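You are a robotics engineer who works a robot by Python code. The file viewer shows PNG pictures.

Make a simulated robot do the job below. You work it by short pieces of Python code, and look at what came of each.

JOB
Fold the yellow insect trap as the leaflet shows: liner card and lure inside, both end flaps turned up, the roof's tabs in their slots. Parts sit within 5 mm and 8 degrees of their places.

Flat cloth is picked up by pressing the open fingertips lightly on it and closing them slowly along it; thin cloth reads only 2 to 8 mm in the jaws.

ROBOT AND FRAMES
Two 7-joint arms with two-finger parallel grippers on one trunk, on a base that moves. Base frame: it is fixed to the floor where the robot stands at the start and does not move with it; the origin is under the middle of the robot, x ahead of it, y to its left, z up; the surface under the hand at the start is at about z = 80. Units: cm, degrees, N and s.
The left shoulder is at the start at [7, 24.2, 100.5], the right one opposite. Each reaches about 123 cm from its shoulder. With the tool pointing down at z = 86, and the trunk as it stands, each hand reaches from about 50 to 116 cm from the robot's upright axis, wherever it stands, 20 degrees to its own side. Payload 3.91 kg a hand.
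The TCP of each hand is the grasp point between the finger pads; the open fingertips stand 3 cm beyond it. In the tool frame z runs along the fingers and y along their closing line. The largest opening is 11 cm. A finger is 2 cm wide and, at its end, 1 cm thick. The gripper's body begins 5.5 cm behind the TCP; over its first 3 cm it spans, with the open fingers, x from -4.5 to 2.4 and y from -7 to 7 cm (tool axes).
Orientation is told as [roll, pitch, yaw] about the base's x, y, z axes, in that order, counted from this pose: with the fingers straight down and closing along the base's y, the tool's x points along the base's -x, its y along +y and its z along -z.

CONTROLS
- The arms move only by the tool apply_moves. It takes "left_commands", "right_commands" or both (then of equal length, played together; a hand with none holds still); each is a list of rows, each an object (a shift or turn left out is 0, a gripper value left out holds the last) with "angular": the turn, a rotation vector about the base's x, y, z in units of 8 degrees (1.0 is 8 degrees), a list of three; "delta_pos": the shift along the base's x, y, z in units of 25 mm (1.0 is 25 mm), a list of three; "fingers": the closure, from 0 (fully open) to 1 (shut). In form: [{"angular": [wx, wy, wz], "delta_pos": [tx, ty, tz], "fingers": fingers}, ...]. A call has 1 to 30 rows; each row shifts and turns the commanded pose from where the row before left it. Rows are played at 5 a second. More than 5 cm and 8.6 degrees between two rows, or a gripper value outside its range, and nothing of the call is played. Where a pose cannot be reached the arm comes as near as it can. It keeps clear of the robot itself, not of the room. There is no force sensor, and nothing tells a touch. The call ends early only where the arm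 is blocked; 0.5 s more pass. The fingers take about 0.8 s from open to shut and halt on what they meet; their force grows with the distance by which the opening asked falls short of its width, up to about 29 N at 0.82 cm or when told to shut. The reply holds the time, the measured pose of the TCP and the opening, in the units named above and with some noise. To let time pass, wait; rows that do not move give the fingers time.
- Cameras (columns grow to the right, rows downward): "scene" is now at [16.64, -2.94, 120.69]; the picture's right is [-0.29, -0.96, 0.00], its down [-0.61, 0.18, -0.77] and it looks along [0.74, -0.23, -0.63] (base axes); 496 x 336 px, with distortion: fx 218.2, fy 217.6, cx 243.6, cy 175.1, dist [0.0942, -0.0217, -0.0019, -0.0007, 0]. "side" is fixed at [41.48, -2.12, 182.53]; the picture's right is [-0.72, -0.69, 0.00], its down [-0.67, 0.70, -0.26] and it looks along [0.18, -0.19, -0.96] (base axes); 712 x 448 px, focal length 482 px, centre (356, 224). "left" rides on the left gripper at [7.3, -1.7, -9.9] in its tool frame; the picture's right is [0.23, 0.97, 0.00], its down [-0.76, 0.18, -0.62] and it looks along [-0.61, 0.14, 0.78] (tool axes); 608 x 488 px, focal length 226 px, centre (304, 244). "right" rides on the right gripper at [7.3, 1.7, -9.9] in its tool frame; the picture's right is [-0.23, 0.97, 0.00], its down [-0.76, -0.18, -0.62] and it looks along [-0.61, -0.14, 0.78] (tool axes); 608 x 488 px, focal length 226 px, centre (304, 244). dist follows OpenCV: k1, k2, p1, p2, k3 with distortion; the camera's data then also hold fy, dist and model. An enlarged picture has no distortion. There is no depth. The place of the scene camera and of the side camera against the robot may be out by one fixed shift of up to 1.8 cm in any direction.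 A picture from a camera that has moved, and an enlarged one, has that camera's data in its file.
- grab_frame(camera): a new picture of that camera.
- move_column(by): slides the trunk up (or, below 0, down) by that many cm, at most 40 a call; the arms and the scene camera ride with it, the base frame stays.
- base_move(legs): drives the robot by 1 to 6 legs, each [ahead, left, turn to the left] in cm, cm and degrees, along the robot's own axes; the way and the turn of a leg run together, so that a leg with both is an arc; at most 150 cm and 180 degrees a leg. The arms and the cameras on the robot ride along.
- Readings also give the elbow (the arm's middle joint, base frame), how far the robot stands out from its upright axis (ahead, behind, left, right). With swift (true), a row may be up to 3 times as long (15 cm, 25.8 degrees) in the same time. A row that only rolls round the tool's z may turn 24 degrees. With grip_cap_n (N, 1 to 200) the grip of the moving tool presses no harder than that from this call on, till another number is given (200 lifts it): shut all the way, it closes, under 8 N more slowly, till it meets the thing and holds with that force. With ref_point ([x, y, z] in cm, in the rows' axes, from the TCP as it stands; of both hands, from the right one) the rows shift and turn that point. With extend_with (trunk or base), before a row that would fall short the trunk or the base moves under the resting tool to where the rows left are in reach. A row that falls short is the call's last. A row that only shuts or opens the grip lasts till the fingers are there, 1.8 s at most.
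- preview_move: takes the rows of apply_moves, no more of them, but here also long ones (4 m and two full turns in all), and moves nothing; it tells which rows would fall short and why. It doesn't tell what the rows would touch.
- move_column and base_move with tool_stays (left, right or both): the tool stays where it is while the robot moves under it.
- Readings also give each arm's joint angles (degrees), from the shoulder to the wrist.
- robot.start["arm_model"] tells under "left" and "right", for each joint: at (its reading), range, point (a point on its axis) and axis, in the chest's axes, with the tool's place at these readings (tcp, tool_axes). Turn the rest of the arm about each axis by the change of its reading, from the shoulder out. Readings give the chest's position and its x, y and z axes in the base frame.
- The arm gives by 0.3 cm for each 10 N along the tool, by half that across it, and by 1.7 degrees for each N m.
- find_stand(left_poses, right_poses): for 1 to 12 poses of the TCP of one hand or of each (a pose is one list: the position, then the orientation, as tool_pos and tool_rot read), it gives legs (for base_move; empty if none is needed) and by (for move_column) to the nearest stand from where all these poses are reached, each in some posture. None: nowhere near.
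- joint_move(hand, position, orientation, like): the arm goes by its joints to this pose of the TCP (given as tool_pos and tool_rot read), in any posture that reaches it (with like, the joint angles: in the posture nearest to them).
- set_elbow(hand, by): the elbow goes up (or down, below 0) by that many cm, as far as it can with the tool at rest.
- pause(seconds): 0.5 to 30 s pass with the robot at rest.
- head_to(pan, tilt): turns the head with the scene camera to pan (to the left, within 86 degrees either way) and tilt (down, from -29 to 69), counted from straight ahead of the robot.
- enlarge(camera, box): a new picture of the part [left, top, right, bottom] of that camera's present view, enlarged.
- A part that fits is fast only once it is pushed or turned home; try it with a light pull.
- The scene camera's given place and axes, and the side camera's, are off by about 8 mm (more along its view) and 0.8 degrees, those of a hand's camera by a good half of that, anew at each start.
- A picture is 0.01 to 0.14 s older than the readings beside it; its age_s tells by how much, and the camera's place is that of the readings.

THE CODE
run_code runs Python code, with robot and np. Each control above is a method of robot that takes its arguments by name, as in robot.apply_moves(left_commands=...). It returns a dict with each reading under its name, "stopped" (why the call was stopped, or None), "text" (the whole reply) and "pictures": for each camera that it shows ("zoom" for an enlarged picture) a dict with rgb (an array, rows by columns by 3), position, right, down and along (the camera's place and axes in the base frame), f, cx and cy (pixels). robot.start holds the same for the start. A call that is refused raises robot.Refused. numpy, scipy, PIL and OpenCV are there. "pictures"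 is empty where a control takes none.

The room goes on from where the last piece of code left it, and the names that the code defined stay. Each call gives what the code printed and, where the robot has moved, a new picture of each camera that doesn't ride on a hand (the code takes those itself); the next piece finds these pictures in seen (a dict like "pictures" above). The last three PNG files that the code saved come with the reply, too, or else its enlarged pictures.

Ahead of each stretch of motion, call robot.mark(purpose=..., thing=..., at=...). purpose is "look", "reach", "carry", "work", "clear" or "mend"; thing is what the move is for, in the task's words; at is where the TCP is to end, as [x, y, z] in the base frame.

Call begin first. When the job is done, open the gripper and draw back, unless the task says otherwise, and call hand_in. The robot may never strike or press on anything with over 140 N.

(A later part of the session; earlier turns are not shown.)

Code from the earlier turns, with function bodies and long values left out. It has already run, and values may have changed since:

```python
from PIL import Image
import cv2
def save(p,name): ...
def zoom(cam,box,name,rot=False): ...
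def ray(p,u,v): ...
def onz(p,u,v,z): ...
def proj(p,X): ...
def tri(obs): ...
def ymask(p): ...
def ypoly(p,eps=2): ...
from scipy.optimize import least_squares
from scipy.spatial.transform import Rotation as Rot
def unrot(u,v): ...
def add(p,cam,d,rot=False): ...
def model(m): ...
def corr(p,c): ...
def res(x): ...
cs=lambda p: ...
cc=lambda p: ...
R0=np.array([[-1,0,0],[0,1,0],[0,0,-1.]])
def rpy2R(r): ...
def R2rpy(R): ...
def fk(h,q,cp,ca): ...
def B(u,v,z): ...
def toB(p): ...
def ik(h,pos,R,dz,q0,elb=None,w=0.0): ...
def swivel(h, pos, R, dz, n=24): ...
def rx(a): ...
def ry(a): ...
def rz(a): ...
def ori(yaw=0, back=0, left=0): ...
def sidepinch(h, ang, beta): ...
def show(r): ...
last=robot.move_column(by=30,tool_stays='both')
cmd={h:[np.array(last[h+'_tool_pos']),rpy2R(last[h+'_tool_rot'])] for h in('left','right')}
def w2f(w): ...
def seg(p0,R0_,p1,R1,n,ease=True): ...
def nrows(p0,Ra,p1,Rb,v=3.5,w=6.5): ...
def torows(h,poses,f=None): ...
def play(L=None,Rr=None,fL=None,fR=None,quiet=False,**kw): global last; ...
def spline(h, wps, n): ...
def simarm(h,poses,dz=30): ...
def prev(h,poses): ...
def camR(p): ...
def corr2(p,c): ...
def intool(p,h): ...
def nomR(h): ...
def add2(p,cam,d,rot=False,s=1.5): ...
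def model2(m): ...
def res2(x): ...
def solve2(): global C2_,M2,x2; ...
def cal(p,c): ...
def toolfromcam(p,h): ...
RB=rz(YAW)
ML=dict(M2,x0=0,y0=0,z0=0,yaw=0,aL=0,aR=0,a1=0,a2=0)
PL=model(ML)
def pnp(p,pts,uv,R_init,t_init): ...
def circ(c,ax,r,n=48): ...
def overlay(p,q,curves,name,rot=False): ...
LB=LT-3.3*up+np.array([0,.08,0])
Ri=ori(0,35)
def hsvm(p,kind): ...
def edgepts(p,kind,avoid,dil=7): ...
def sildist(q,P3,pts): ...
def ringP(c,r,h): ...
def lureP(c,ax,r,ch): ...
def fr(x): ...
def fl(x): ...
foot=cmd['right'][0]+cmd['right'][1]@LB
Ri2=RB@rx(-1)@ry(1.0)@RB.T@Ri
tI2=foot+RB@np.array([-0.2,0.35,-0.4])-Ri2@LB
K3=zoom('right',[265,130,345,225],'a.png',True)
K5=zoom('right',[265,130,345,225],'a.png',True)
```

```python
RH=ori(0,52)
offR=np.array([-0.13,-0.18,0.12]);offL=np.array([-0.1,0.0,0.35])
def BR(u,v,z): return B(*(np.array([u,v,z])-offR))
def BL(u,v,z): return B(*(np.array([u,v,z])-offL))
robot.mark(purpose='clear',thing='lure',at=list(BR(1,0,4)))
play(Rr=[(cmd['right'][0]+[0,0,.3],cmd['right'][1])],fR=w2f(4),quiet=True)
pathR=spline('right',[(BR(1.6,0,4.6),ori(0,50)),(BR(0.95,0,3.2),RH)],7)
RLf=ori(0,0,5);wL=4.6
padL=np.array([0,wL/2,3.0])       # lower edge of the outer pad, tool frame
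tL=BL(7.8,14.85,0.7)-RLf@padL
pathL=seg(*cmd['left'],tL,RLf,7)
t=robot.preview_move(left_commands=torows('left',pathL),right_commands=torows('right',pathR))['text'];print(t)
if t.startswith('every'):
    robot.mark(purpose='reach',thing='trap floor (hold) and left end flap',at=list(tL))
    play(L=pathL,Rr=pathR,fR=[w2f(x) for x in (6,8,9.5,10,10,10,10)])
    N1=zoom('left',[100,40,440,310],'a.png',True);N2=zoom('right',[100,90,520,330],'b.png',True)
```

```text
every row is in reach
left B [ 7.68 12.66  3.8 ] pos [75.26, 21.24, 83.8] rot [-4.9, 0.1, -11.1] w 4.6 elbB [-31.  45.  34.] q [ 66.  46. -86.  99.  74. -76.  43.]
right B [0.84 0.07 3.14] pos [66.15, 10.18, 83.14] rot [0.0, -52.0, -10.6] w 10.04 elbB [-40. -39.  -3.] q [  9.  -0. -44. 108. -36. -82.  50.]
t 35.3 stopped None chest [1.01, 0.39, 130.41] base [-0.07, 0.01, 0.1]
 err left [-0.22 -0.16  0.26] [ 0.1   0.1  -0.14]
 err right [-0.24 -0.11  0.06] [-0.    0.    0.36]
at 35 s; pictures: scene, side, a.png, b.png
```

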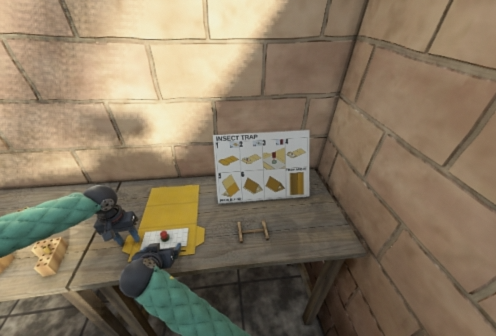

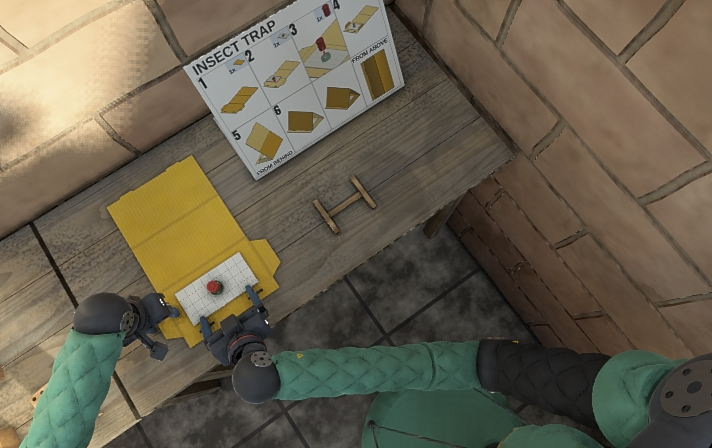

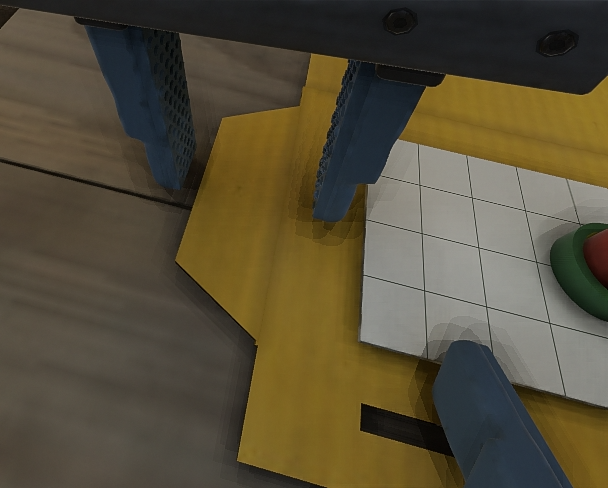

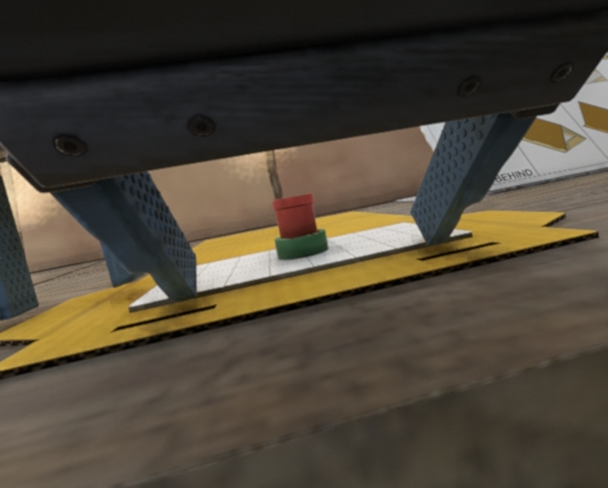

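```python
def floorpose(p,h,d,rot=True,extra=None,wang=3.0):
    q=cal(p,h);pts=[PL[k] if isinstance(k,str) else np.array(k,float) for k in d];uv=[unrot(*v) if rot else v for v in d.values()]
    pts=np.array(pts);uv=np.array(uv,float);t0=B(0,0,.27)
    def f(x): return np.r_[(proj(q,(RB@Rot.from_rotvec(np.radians(x[3:])).as_matrix()@pts.T).T+t0+x[:3])-uv).ravel(),wang*x[3:5]]
    s=least_squares(f,np.zeros(6));Rf=RB@Rot.from_rotvec(np.radians(s.x[3:])).as_matrix();tf=t0+s.x[:3]
    t,R=toolfromcam(p,h)
    print('floor at',toB(tf),'rot',s.x[3:],'rms',round(float(np.sqrt(np.mean(s.fun**2))),2))
    return Rf.T@(t-tf)+[0,0,.27],Rf.T@R,Rf,tf
tt,Rt,Rf,tf=floorpose(N1,'left',dict(NL=(238,461),Lnr=(256,345),Lnt=(176,260),Lft=(223,117),Lfr=(299,105),sLfl=(362,403),sLnl=(360,430)))
print('tcp in floor',tt,'outer pad edge',tt+Rt@padL,'inner',tt+Rt@np.array([0,-2.3,3]))
q=cal(N1,'left');print('liner NL',Rf.T@(onz(q,*unrot(361,339),tf[2]+.22)-tf))
tr,Rr_=np.array(last['right_tool_pos']),rpy2R(last['right_tool_rot']);print('right tip edge',toB(tr+Rr_@np.array([1,5.3,3])),toB(tr+Rr_@np.array([1,-5.3,3])))
```

```text
floor at [-0.04  0.11  0.23] rot [ 0.19 -0.22  0.22] rms 1.03
tcp in floor [ 7.87 12.66  3.73] outer pad edge [ 7.87 14.68  0.53] inner [ 7.85 10.1   0.94]
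liner NL [3.58 7.97 0.18]
right tip edge [2.55 5.38 0.51] [ 2.62 -5.22  0.51]
at 35 s; pictures: none, as the robot has not moved
```

```python
def relL(du,dv,dz,base=None): return ((cmd['left'][0] if base is None else base)+RB@np.array([du,dv,dz]),cmd['left'][1])
def relR(du,dv,dz,base=None): return ((cmd['right'][0] if base is None else base)+RB@np.array([du,dv,dz]),cmd['right'][1])
robot.mark(purpose='work',thing='left end flap',at=list(B(7.8,8,5.5)))
play(L=[relL(0,-.1,-.25),relL(0,-.2,-.45),relL(0,-.25,-.52),relL(0,-.5,-.52),relL(0,-.75,-.52)],Rr=[relR(.05,0,-.3),relR(.05,0,-.55),relR(.05,0,-.75)])
N3=zoom('left',[100,40,440,310],'a.png',True);N4=zoom('right',[430,130,608,260],'b.png',True)
```

```text
left B [ 7.77 12.15  3.19] pos [75.25, 20.72, 83.19] rot [-4.6, 0.1, -10.9] w 4.68 elbB [-30.  45.  34.] q [ 65.  45. -86.  99.  74. -76.  44.]
right B [1.04 0.15 2.88] pos [66.36, 10.22, 82.88] rot [0.0, -52.4, -10.7] w 10.04 elbB [-40. -40.  -2.] q [  9.  -0. -44. 108. -36. -82.  51.]
t 36.8 stopped None chest [0.97, 0.51, 130.27] base [-0.07, 0.01, 0.1]
 err left [-0.13  0.08  0.17] [0.4  0.1  0.06]
 err right [-0.09 -0.03  0.55] [ 0.   -0.4   0.26]
at 37 s; pictures: scene, side, a.png, b.png
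```

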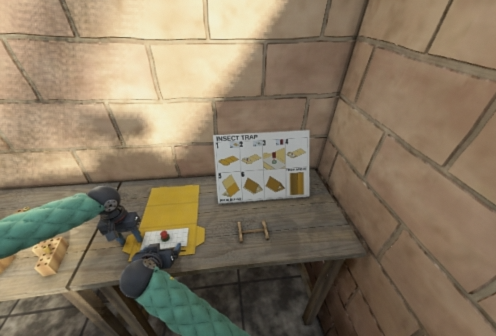

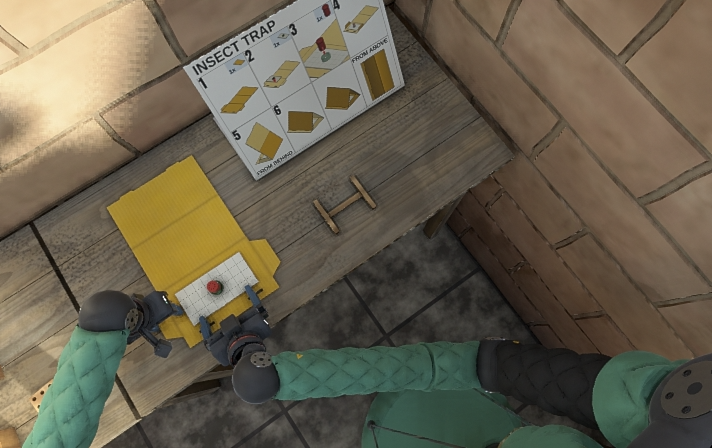

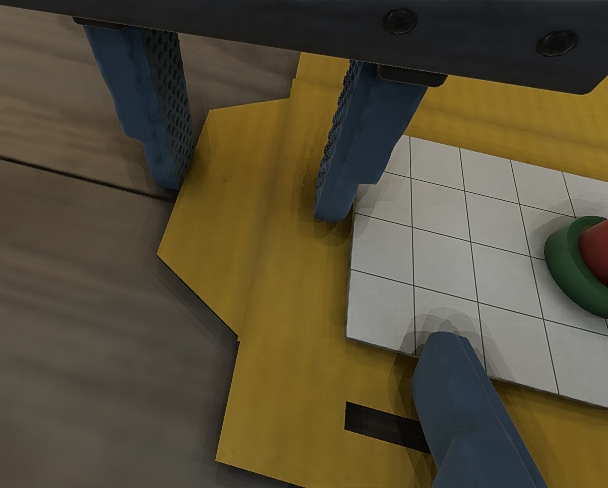

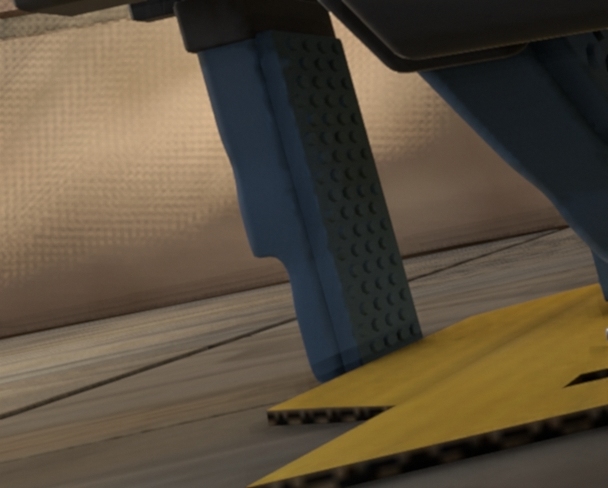

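```python
base0=cmd['left'][0].copy()   # pad commanded at (13.93, 0.03)
def flapL(a,r,s=1,b=None,v0=13.93,z0=0.03):
    a=np.radians(a);return relL(0,s*(11+r*np.cos(a)-v0),0.2+r*np.sin(a)-z0,base0 if b is None else b)
play(L=[flapL(a,2.9) for a in (1,6,12,19,26,33,40,45)])
N5=zoom('left',[100,40,440,310],'a.png',True);N6=zoom('right',[430,130,608,260],'b.png',True)
```

```text
left B [ 7.75 11.05  5.54] pos [75.02, 19.65, 85.54] rot [-5.0, 0.1, -11.0] w 4.64 elbB [-30.  45.  34.] q [ 66.  45. -85. 100.  74. -77.  45.]
right B [1.04 0.1  2.88] pos [66.35, 10.17, 82.88] rot [0.0, -52.4, -10.7] w 10.04 elbB [-40. -40.  -2.] q [  9.  -0. -44. 108. -36. -82.  51.]
t 38.7 stopped None chest [0.85, 0.31, 130.36] base [-0.07, 0.01, 0.1]
 err left [-0.15 -0.14  0.3 ] [ 0.    0.1  -0.04]
 err right [-0.09 -0.08  0.55] [ 0.   -0.4   0.26]
at 39 s; pictures: scene, side, a.png, b.png
```

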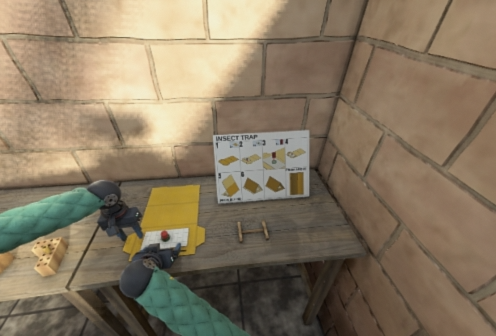

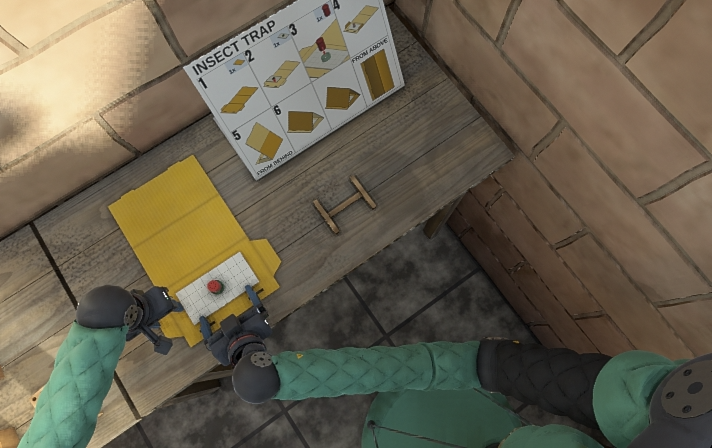

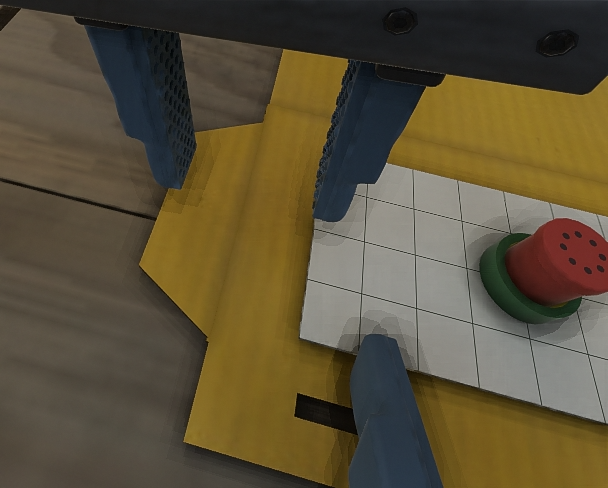

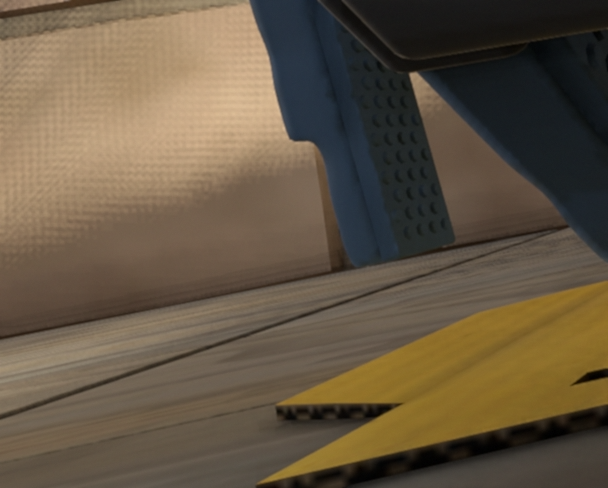

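```python
tt3,Rt3,Rf3,tf3=floorpose(N3,'left',dict(NL=(216,460),Lnr=(238,339),Lnt=(157,255),Lft=(209,110),Lfr=(290,97),sLfl=(346,401),sLnl=(344,430)))
print('N3 pad',tt3+Rt3@padL)
tt,Rt,Rf,tf=floorpose(N5,'left',dict(NL=(184,441),Lnr=(207,341),Lfr=(264,121),c1L=(268,103),sLfl=(297,393),sLnl=(294,417)))
print('N5 pad',tt+Rt@padL)
q=cal(N5,'left')
for a in (0,3,6):
    P=model(dict(ML,aL=a))['Lnt'];print(a,unrot(*proj(q,tf+Rf@P)[0]))
print('liner NL',Rf.T@(onz(q,*unrot(301,336),tf[2]+.22)-tf))
C3b=zoom('side',[95,148,215,223],'a.png');C2b=zoom('side',[195,230,315,305],'b.png')
N7=zoom('right',[470,200,560,260],'c.png',True)
```

```text
floor at [0.01 0.09 0.25] rot [ 0.04 -0.2   0.17] rms 0.67
N3 pad [ 7.95 14.13  0.11]
floor at [ 0.11 -0.1   0.2 ] rot [ 0.02 -0.24 -0.13] rms 0.78
N5 pad [ 7.85 13.21  2.35]
0 (np.float64(138.5722269950635), np.float64(266.27381419973153))
3 (np.float64(138.14457310771547), np.float64(264.89647628097254))
6 (np.float64(137.937740930912), np.float64(263.55928301260155))
liner NL [3.6  7.97 0.2 ]
at 39 s; pictures: a.png, b.png, c.png
```

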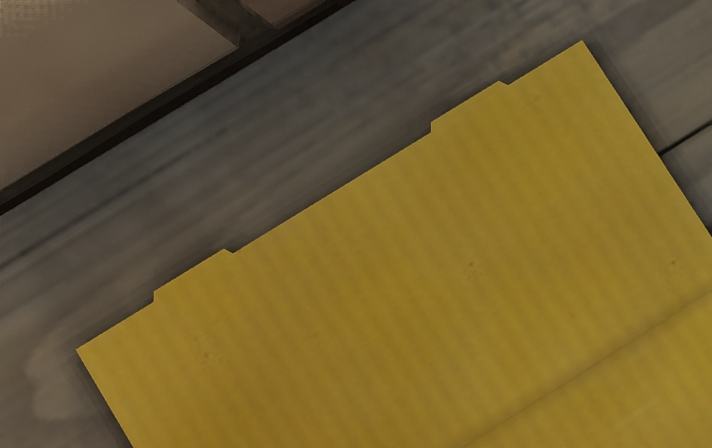

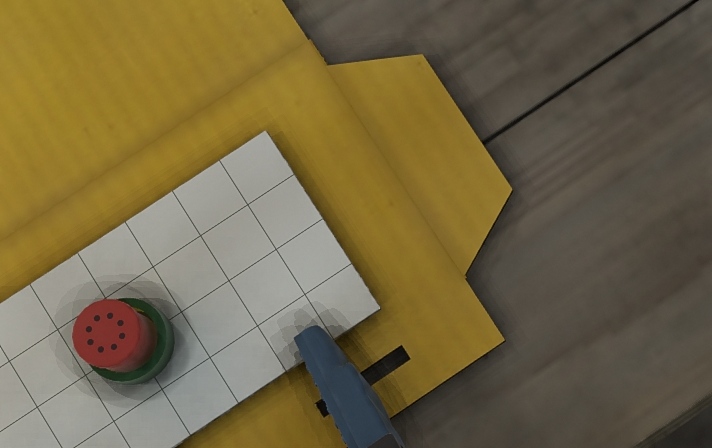

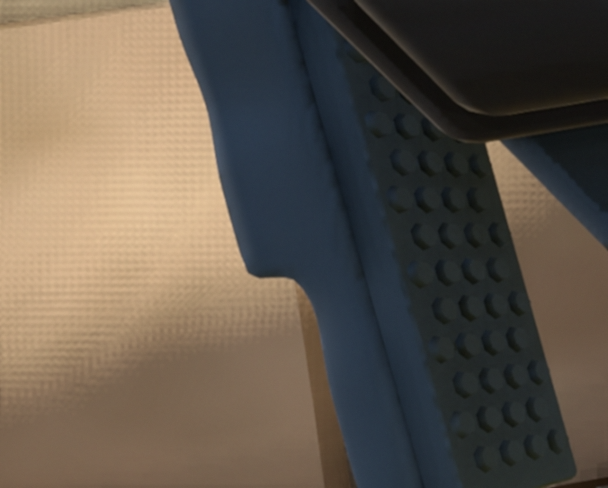

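```python
robot.mark(purpose='mend',thing='left end flap (pad slipped off its edge)',at=list(B(6,12,3.2)))
# pad now at (7.85,13.21,2.35) in the floor frame
def padto(u,v,z,ref,b): return relL(u-ref[0],v-ref[1],z-ref[2],b)
ref=(7.85,13.15,2.3);b1=cmd['left'][0].copy()
play(L=[padto(*x,ref,b1) for x in [(7.2,14.0,1.7),(6.4,14.5,0.8),(6.0,14.5,0.15),(6.0,14.45,-.12),(6.0,14.1,-.12),(6.0,13.8,-.1)]],Rr=[relR(0,0,-.1),relR(0,0,-.2)])
N8=zoom('left',[100,40,440,310],'a.png',True);N9=zoom('right',[480,140,580,215],'b.png',True)
```

```text
left B [ 6.02 12.09  3.31] pos [73.52, 21.0, 83.31] rot [-4.5, 0.0, -10.9] w 4.73 elbB [-31.  45.  34.] q [ 65.  46. -87. 101.  73. -76.  45.]
right B [ 0.91 -0.02  2.77] pos [66.2, 10.08, 82.77] rot [0.0, -52.6, -10.8] w 10.04 elbB [-40. -40.  -3.] q [  9.  -0. -44. 108. -36. -82.  51.]
t 40.2 stopped None chest [0.82, 0.48, 130.51] base [-0.07, 0.01, 0.1]
 err left [-0.03  0.25  0.47] [0.5  0.   0.06]
 err right [-0.22 -0.2   0.64] [ 0.   -0.6   0.16]
at 40 s; pictures: scene, side, a.png, b.png
```

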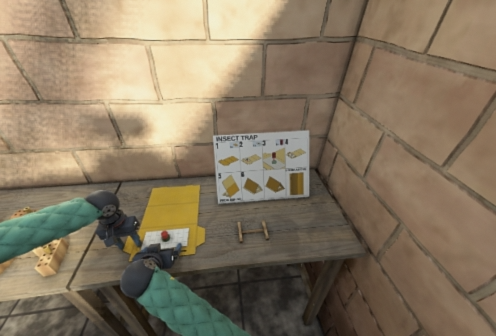

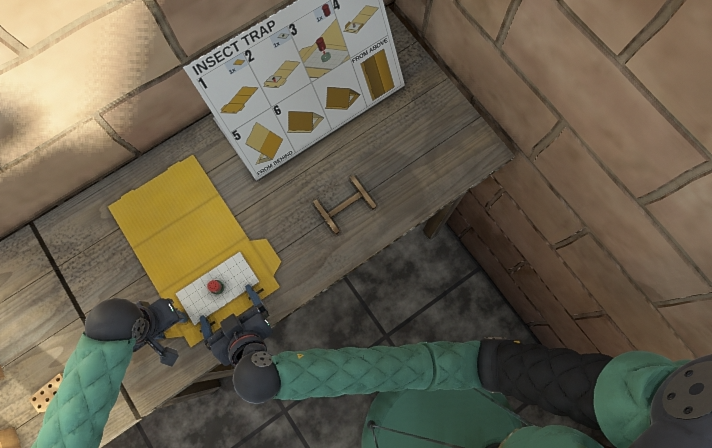

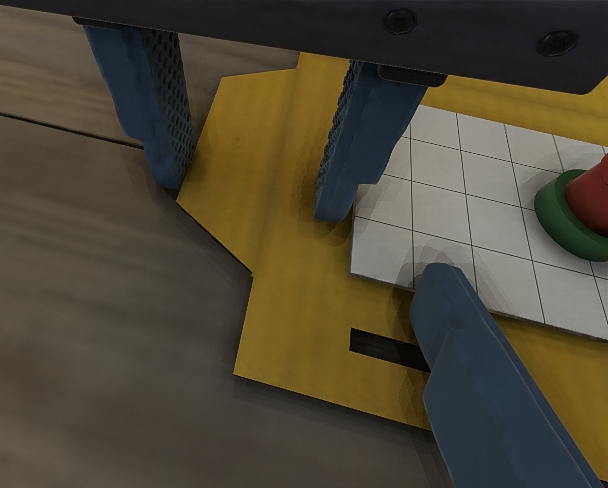

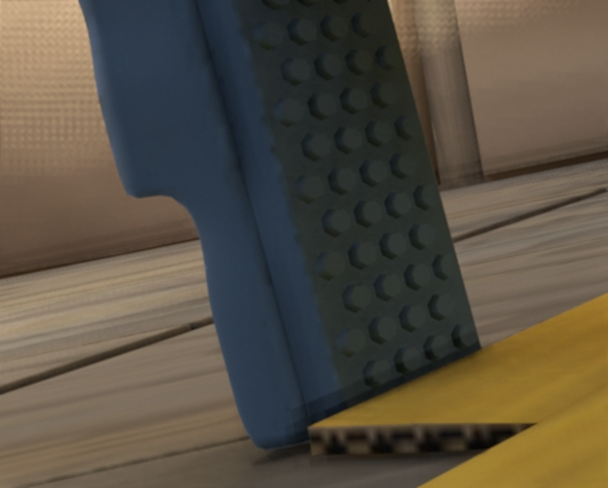

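```python
robot.mark(purpose='work',thing='left end flap',at=list(B(6,8,5.5)))
play(L=[padto(*x,ref,b1) for x in [(6.0,13.8,.15),(6.0,13.79,.4),(6.0,13.76,.65)]])
N10=zoom('left',[100,40,440,310],'a.png',True);N11=zoom('right',[480,140,580,215],'b.png',True)
```

```text
left B [ 5.93 11.93  3.72] pos [73.4, 20.86, 83.72] rot [-4.6, 0.0, -11.0] w 4.71 elbB [-31.  45.  34.] q [ 65.  46. -86. 102.  73. -76.  45.]
right B [ 0.92 -0.04  2.77] pos [66.21, 10.06, 82.77] rot [-0.1, -52.7, -10.7] w 10.04 elbB [-40. -40.  -3.] q [  9.  -0. -44. 108. -36. -82.  51.]
t 41.1 stopped None chest [0.91, 0.41, 130.46] base [-0.07, 0.01, 0.1]
 err left [-0.12  0.13  0.13] [ 0.4  -0.   -0.04]
 err right [-0.21 -0.22  0.64] [-0.06 -0.7   0.18]
at 41 s; pictures: scene, side, a.png, b.png
```

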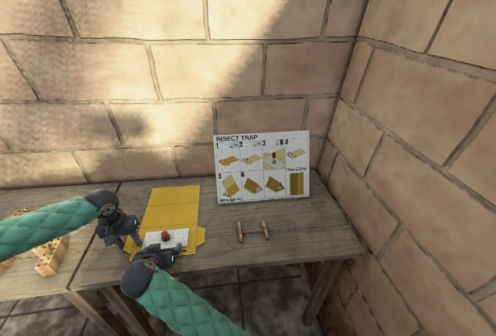

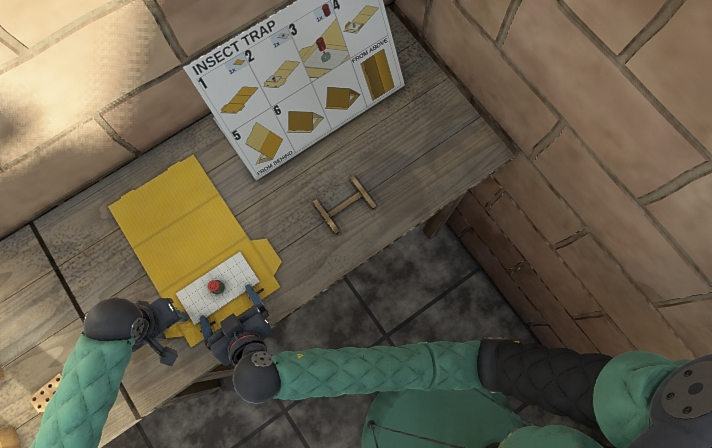

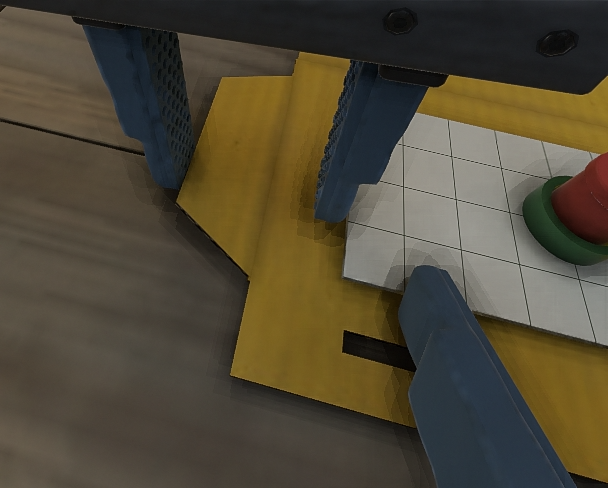

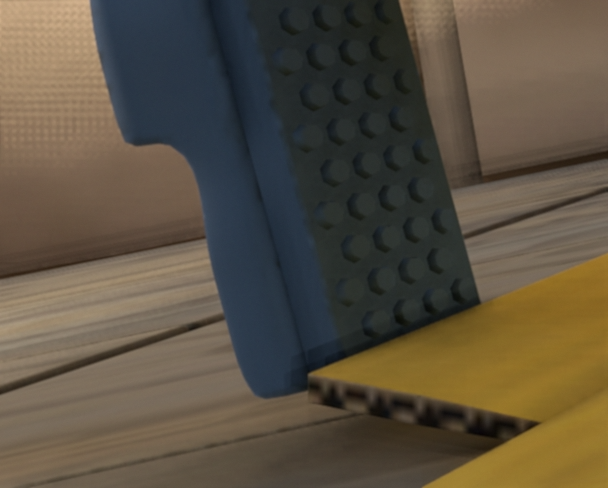

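```python
def arcL(a,r,u=6.0): return padto(u,11+r*np.cos(np.radians(a)),.2+r*np.sin(np.radians(a)),ref,b1)
play(L=[arcL(a,2.79) for a in (14,20,26,32)])
N10=zoom('left',[100,40,440,310],'a.png',True);N11=zoom('right',[470,160,570,235],'b.png',True)
```

```text
left B [ 5.89 11.31  5.  ] pos [73.25, 20.26, 85.0] rot [-5.0, 0.1, -11.0] w 4.6 elbB [-31.  45.  34.] q [ 65.  46. -86. 102.  74. -77.  46.]
right B [ 0.93 -0.07  2.77] pos [66.21, 10.03, 82.77] rot [0.0, -52.6, -10.6] w 10.04 elbB [-40. -40.  -3.] q [  9.  -0. -44. 108. -36. -82.  51.]
t 42.1 stopped None chest [0.94, 0.53, 130.44] base [-0.07, 0.01, 0.1]
 err left [-0.16 -0.09  0.38] [ 0.    0.1  -0.04]
 err right [-0.2  -0.25  0.64] [ 0.   -0.6   0.36]
at 42 s; pictures: scene, side, a.png, b.png
```

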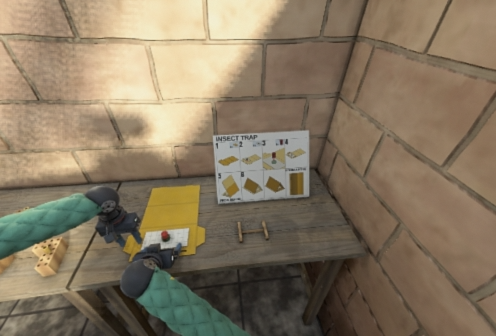

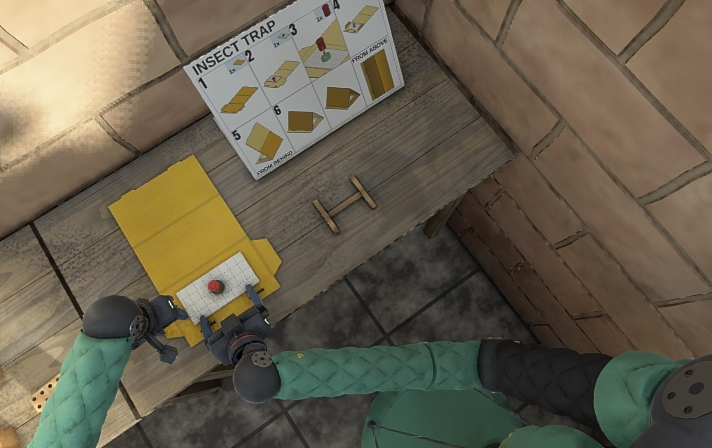

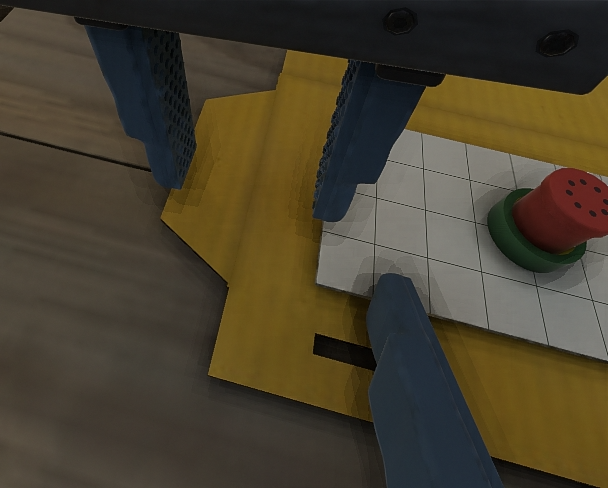

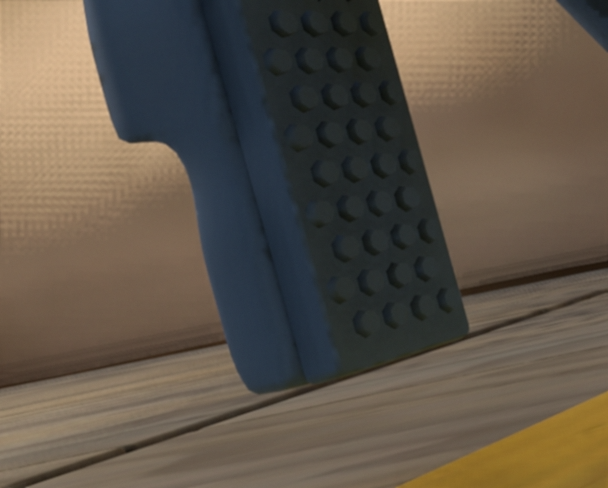

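```python
N12=zoom('right',[480,140,580,215],'a.png',True)
tt,Rt,Rf,tf=floorpose(N10,'left',dict(NL=(208,374),Lnr=(228,286),Lfr=(275,90),sLfl=(316,333),sLnl=(313,354)))
print('pad',tt+Rt@padL)
q=cal(N10,'left')
for a in (0,5,10,15):
    P=model(dict(ML,aL=a));print(a,np.array(unrot(*proj(q,tf+Rf@P['Lnt'])[0])),np.array(unrot(*proj(q,tf+Rf@P['Lft'])[0])))
C3b=zoom('side',[95,148,215,223],'b.png')
```

```text
floor at [ 0.03 -0.12  0.13] rot [-0.01 -0.    0.23] rms 0.57
pad [ 6.12 13.43  1.84]
0 [159.96 219.55] [204.54 100.67]
5 [159.69 216.67] [204.84  96.98]
10 [160.03 213.88] [205.64  93.36]
15 [161.01 211.22] [206.96  89.82]
at 42 s; pictures: a.png, b.png
```

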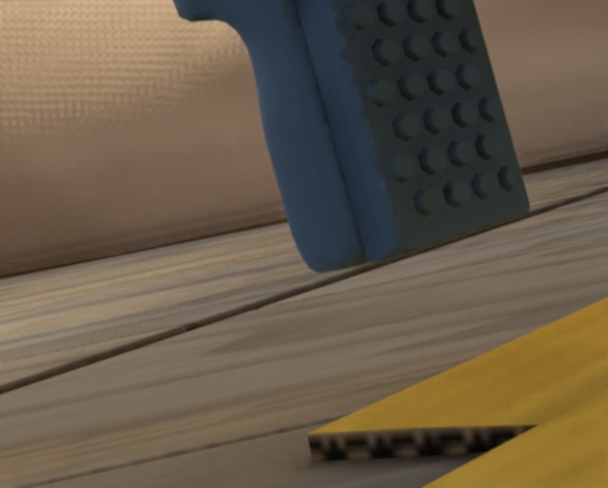

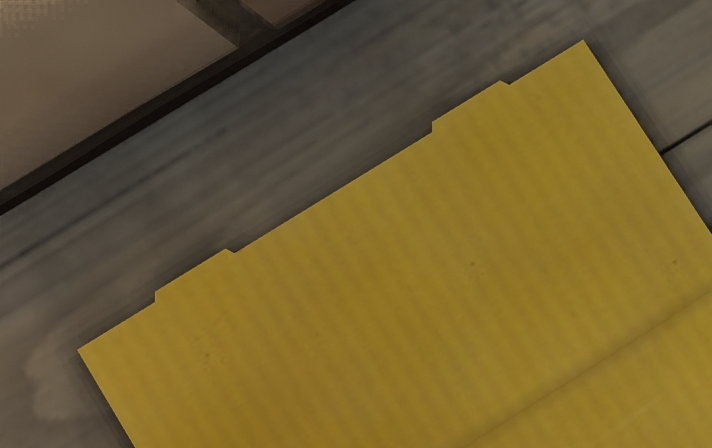

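```python
robot.mark(purpose='mend',thing='left end flap (pad slipped off its edge)',at=list(B(6,12,3.2)))
P0=cmd['left'][0]+cmd['left'][1]@padL;ref0=np.array([6.12,13.43,1.84]);RLf=ori(0,0,4.2)
def pad(u,v,z,R=None,pd=None):
    R=RLf if R is None else R;pd=padL if pd is None else pd
    return (P0+RB@(np.array([u,v,z])-ref0)-R@pd,R)
def brief():
    print('w',last['left_width'],end='  ')
    for h in('left','right'): print(h,RB.T@(np.array(last[h+'_tool_pos'])-cmd[h][0]),np.degrees(RB.T@Rot.from_matrix(rpy2R(last[h+'_tool_rot'])@cmd[h][1].T).as_rotvec()),end='  ')
    print()
def tile(ps,name,rot=True,cols=2,sc=1.0):
    ims=[np.asarray(p['rgb']).astype(np.uint8) for p in ps];ims=[i[::-1,::-1] if rot else i for i in ims]
    while len(ims)%cols: ims.append(np.zeros_like(ims[0]))
    im=np.vstack([np.hstack(ims[i:i+cols]) for i in range(0,len(ims),cols)]);im=cv2.convertScaleAbs(cv2.resize(im,None,fx=sc,fy=sc,interpolation=cv2.INTER_AREA),alpha=1.4)
    Image.fromarray(im).save(name)
def zz(cam,box): return robot.enlarge(camera=cam,box=box)['pictures']['zoom']
play(L=[pad(*x) for x in [(6.0,14.2,1.3),(5.9,14.5,0.5),(5.9,14.45,0.05),(5.9,14.15,-.05),(5.9,13.9,-.12),(5.9,13.65,-.1)]],Rr=[relR(0,0,-.15),relR(0,0,-.3)],quiet=True);brief()
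S=[zz('right',[480,140,580,215])]
robot.mark(purpose='work',thing='left end flap',at=list(B(6,8,5.5)))
play(L=[pad(5.9,13.65,.2),pad(5.9,13.63,.5),pad(5.9,13.58,.8)],quiet=True);brief()
S.append(zz('right',[480,140,580,215]));tile(S,'a.png')
```

```text
w 4.74  left [-0.02  0.14  0.63] [ 0.9  -0.2  -0.04]  right [-0.2  -0.17  0.92] [ 0.   -1.    0.16]  
w 4.74  left [-0.21  0.11  0.23] [ 0.7  -0.1  -0.14]  right [-0.05 -0.19  0.95] [ 0.   -1.    0.16]
at 45 s; pictures: scene, side, a.png
```

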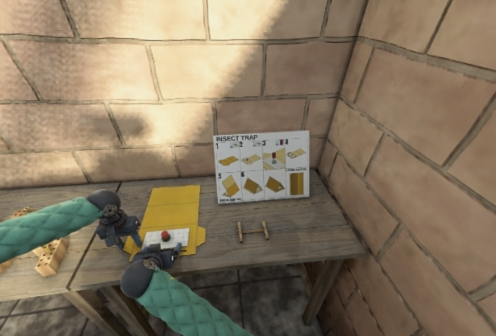

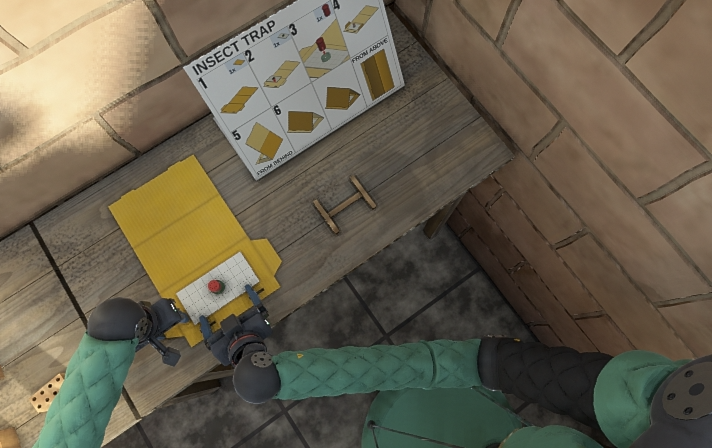

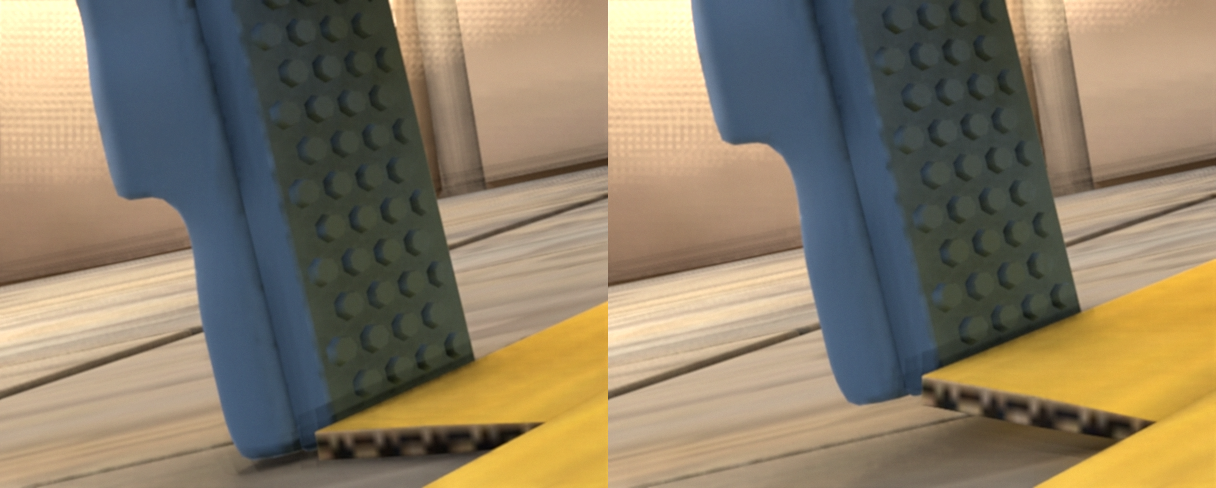

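```python
def arc(a,r,u=5.9,R=None): return pad(u,11+r*np.cos(np.radians(a)),.2+r*np.sin(np.radians(a)),R)
S=[]
for a,r in ((20,2.6),(27,2.57)):
    play(L=[arc(a-3.5,r+.015),arc(a,r)],quiet=True);brief();S.append(zz('right',[480,140,580,215]))
    if last['left_width']<4.66: break
tile(S,'a.png')
```

```text
w 4.76  left [-0.02  0.18  0.14] [ 0.7   0.1  -0.04]  right [-0.07 -0.21  0.95] [ 0.   -1.    0.16]  
w 4.61  left [-0.08 -0.11  0.27] [ 0.2  -0.   -0.04]  right [-0.15 -0.22  1.03] [ 0.   -1.    0.16]
at 46 s; pictures: scene, side, a.png
```

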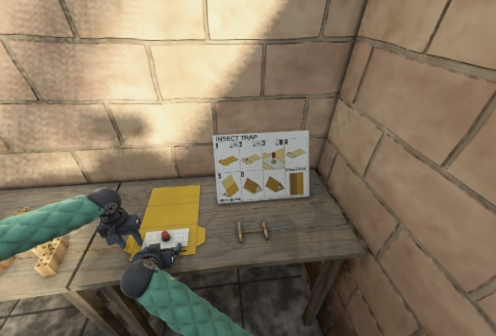

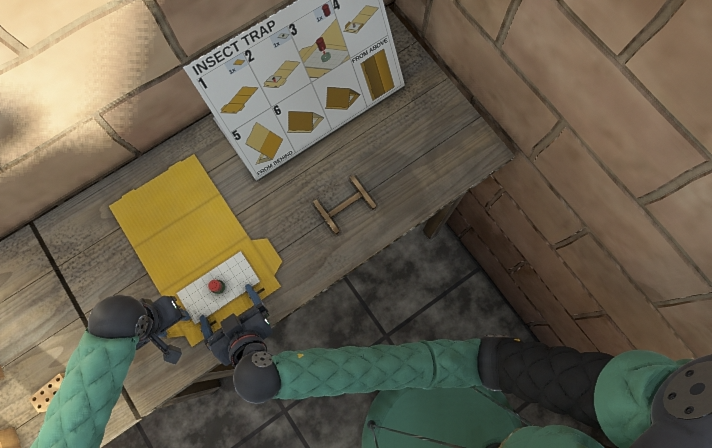

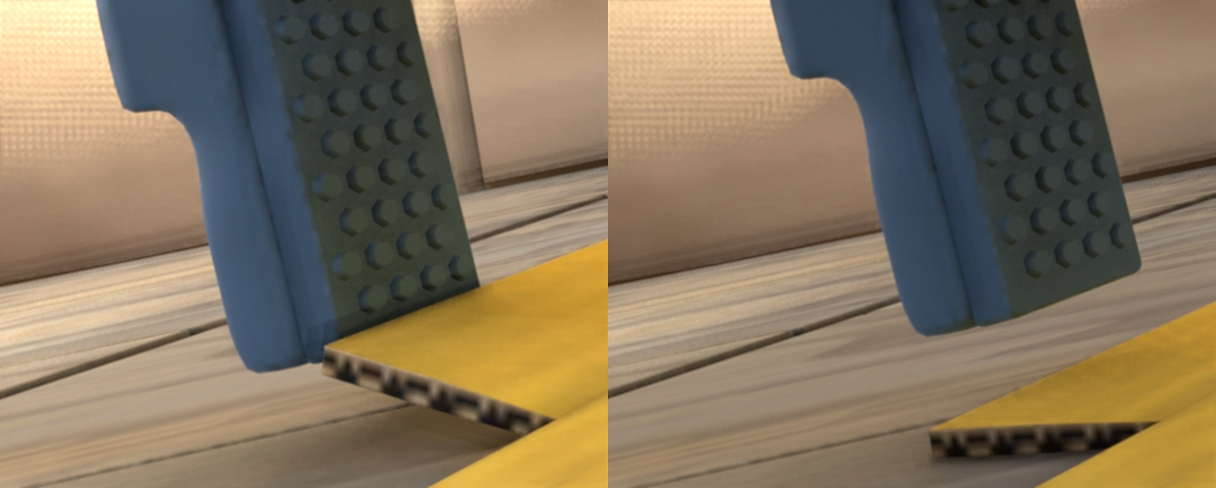

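```python
N13=zoom('left',[100,40,440,310],'a.png',True)
N14=zoom('right',[60,90,608,330],'b.png',True)
```

```text
at 46 s; pictures: a.png, b.png
```

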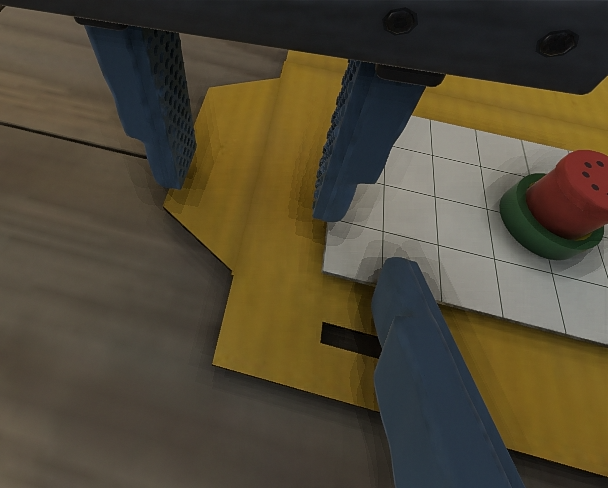

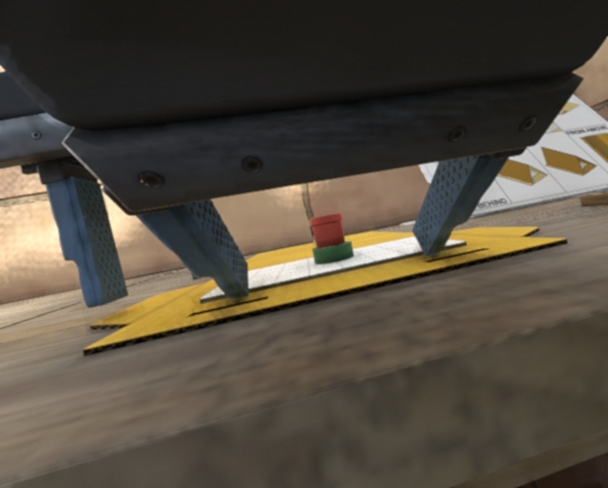

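```python
tt,Rt,Rf,tf=floorpose(N13,'left',{'NL':(213,364),'Lnr':(233,274),'Lfr':(279,78),'sLfl':(323,322),'sLnl':(321,343),(3.6,7.97,.22):(324,270)})
print('pad',tt+Rt@padL, Rot.from_matrix(Rt@R0.T).as_euler('xyz',degrees=True))
P0=cmd['left'][0]+cmd['left'][1]@padL;ref0=np.array([6.0,13.38,1.12])
def oriF(psi,beta,lam): return RB@rz(psi)@ry(-beta)@rx(-lam)@R0
cN=np.array([1,wL/2,3.]);cF=np.array([-1,wL/2,3.])
def bypt(pt,R,u,v,z): return pad(u,v,z,R,pt)
def corners(pose): return [ref0+RB.T@(pose[0]+pose[1]@c-P0) for c in (cN,cF,np.array([-1,wL/2+1,3.]),np.array([-1,-wL/2,3.]))]
Ra=oriF(6,0,4)
path=[bypt(cN,oriF(2,0,4.2),5.1,14.1,1.0),bypt(cN,oriF(5,0,4),5.2,14.45,.45),bypt(cN,Ra,5.2,14.4,.05),bypt(cN,Ra,5.2,14.05,0.0),bypt(cN,Ra,5.2,13.75,0.0)]
for b in (4,8,12,16,20):
    z=0.06+2*np.sin(np.radians(b))+0.004*b;th=np.arcsin((z-.06)/3.15)
    path.append(bypt(cN,oriF(6,-b,4),5.2,11+2.75*np.cos(th)-0.1*np.sin(th),z))
for p in path: print(*corners(p))
print(prev('left',path))
```

```text
floor at [-0.03 -0.24  0.23] rot [ 0.04 -0.1   0.23] rms 0.44
pad [ 5.89 13.49  1.25] [-4.05  0.01 -0.27]
[ 5.1 14.1  1. ] [ 7.1  14.17  1.  ] [ 7.06 15.17  0.93] [7.26 9.58 1.34]
[ 5.2  14.45  0.45] [ 7.19 14.62  0.45] [ 7.11 15.62  0.38] [ 7.59 10.05  0.77]
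[ 5.2  14.4   0.05] [ 7.19 14.61  0.05] [ 7.08 15.6  -0.02] [ 7.67 10.05  0.37]
[ 5.2  14.05 -0.  ] [ 7.19 14.26 -0.  ] [ 7.08 15.25 -0.07] [7.67 9.7  0.32]
[ 5.2  13.75 -0.  ] [ 7.19 13.96 -0.  ] [ 7.08 14.95 -0.07] [7.67 9.4  0.32]
[ 5.2  13.74  0.22] [ 7.18 13.95  0.08] [ 7.08 14.94  0.01] [7.69 9.39 0.4 ]
[ 5.2  13.73  0.37] [ 7.17 13.93  0.09] [ 7.06 14.92  0.02] [7.69 9.37 0.41]
[ 5.2  13.71  0.52] [ 7.15 13.91  0.11] [ 7.03 14.9   0.04] [7.69 9.35 0.42]
[ 5.2  13.68  0.68] [ 7.11 13.88  0.12] [ 6.99 14.87  0.06] [7.68 9.32 0.43]
[ 5.2  13.64  0.82] [ 7.07 13.84  0.14] [ 6.94 14.83  0.07] [7.66 9.29 0.44]
every row is in reach
at 46 s; pictures: scene, side
```

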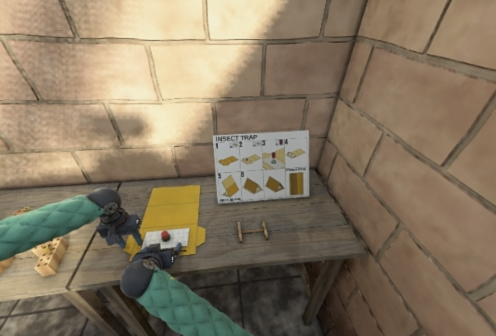

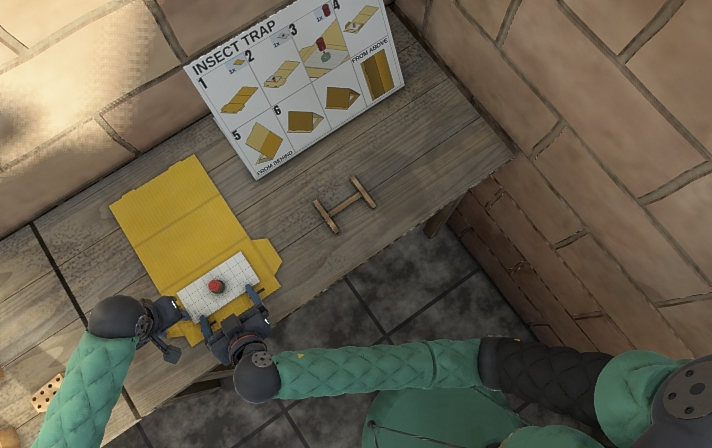

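```python
Ra=oriF(6,0,4.5)
path=[bypt(cN,oriF(2,0,4.3),5.1,14.1,1.0),bypt(cN,oriF(5,0,4.5),5.2,14.5,.45),bypt(cN,Ra,5.2,14.45,.05),bypt(cN,Ra,5.2,14.1,0.0),bypt(cN,Ra,5.2,13.8,0.0),bypt(cN,Ra,5.2,13.78,0.03)]
for b in (4,8,12,16,20):
    z=0.06+2*np.sin(np.radians(b))+0.002*b;th=np.arcsin((z-.06)/3.15)
    path.append(bypt(cN,oriF(6,-b,4.5),5.2,11+2.78*np.cos(th)-0.1*np.sin(th),z))
robot.mark(purpose='mend',thing='left end flap (lift anew with a rocking pad)',at=list(path[-1][0]))
play(L=path,Rr=[relR(.06,0,0),relR(.12,0,0)],quiet=True);brief()
S=[zz('right',[470,140,580,222]),zz('left',[300,120,440,232])];tile(S,'a.png')
```

```text
w 4.61  left [-0.17 -0.1   0.42] [ 0.02 -0.2  -0.24]  right [-0.13 -0.13  1.02] [ 0.   -1.    0.16]
at 49 s; pictures: scene, side, a.png
```

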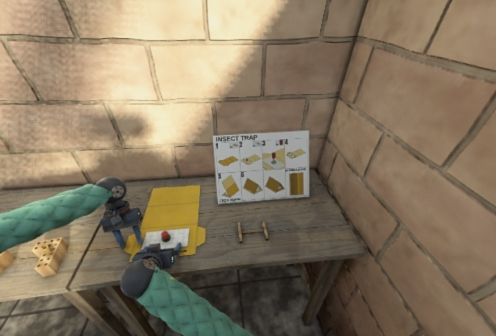

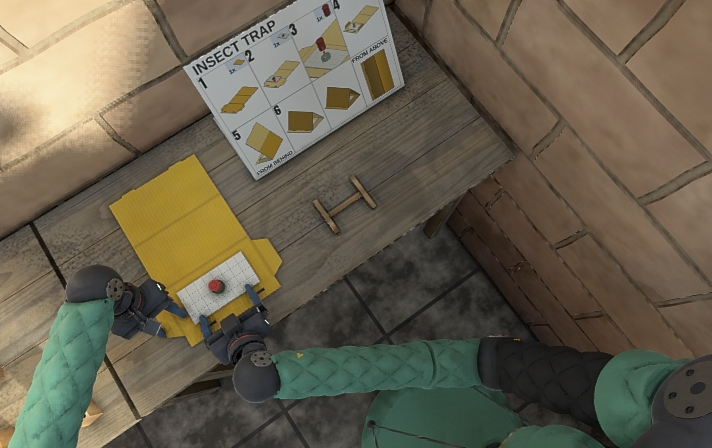

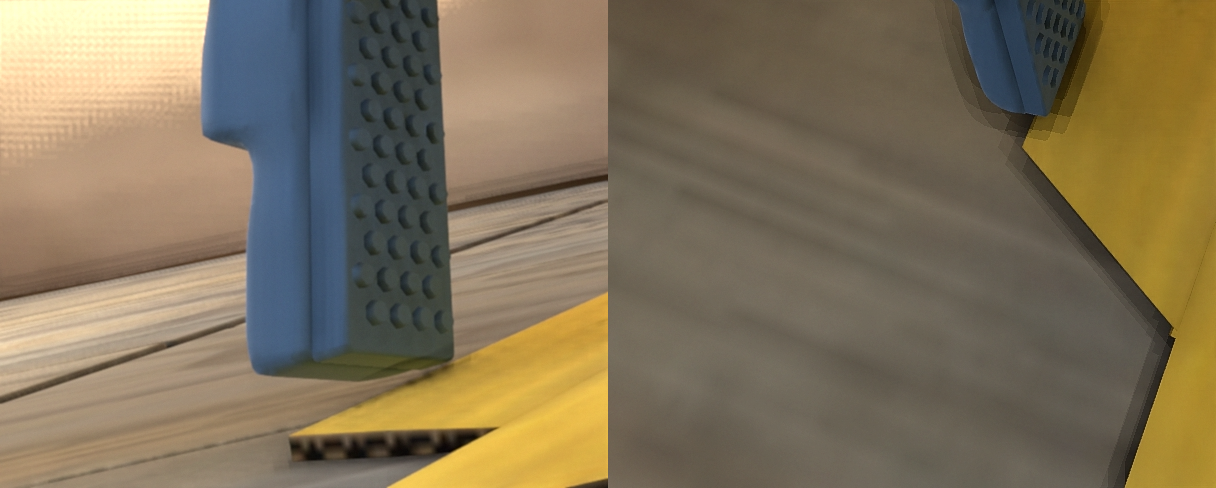

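```python
N15=zoom('left',[100,0,480,305],'a.png',True)
N16=zoom('right',[490,148,555,200],'b.png',True)
N17=zoom('scene',[100,205,160,260],'c.png')
```

```text
at 49 s; pictures: a.png, b.png, c.png
```

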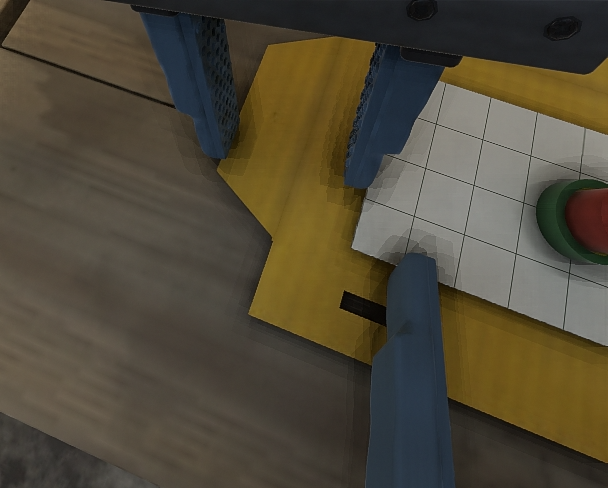

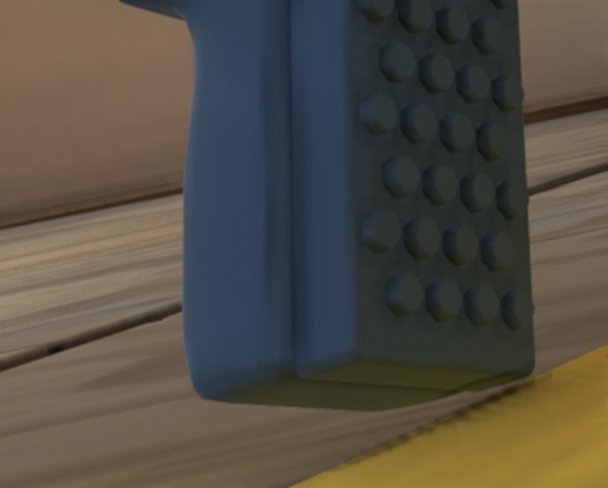

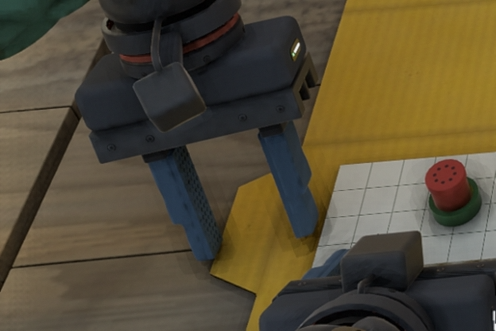

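```python
tt,Rt,Rf,tf=floorpose(N15,'left',{'NL':(249,314),'Lnr':(272,239),'Lfr':(336,37),'sLfl':(345,290),'sLnl':(339,308),(3.6,7.97,.22):(351,247),(11.55,7.97,.22):(443,82)})
print('corners by PnP',tt+Rt@cN,tt+Rt@cF,'commanded',*corners(cmd['left'])[:2])
print('reading',toB(np.array(last['left_tool_pos'])+rpy2R(last['left_tool_rot'])@cF))
q=cal(N16,'right')
for uv,u in(((358,358),5.2),((535,372),7.07)):
    o,dv=ray(q,*unrot(*uv));o=toB(o);dv=RB.T@dv;print('right cam',o+dv*(u-o[0])/dv[0])
q=cal(S[0],'right')
for uv in((289,437),(291,460),(499,428)):
    o,dv=ray(q,*unrot(*uv));o=toB(o);dv=RB.T@dv;print('flap',o+dv*((4.47 if uv[0]<400 else 2.9)-o[0])/dv[0])
```

```text
floor at [-0.77 -0.21  0.44] rot [-0.17 -0.69 -4.09] rms 9.09
corners by PnP [ 4.72 14.02  0.95] [ 6.57 14.34  0.25] commanded [ 5.2  13.68  0.78] [ 7.07 13.88  0.1 ]
reading [ 6.75 13.7   0.36]
right cam [ 5.2  13.89  0.92]
right cam [ 7.07 14.11  0.27]
flap [ 4.47 14.07  0.23]
flap [ 4.47 14.09 -0.02]
flap [ 2.9  10.99  0.16]
at 49 s; pictures: none, as the robot has not moved
```

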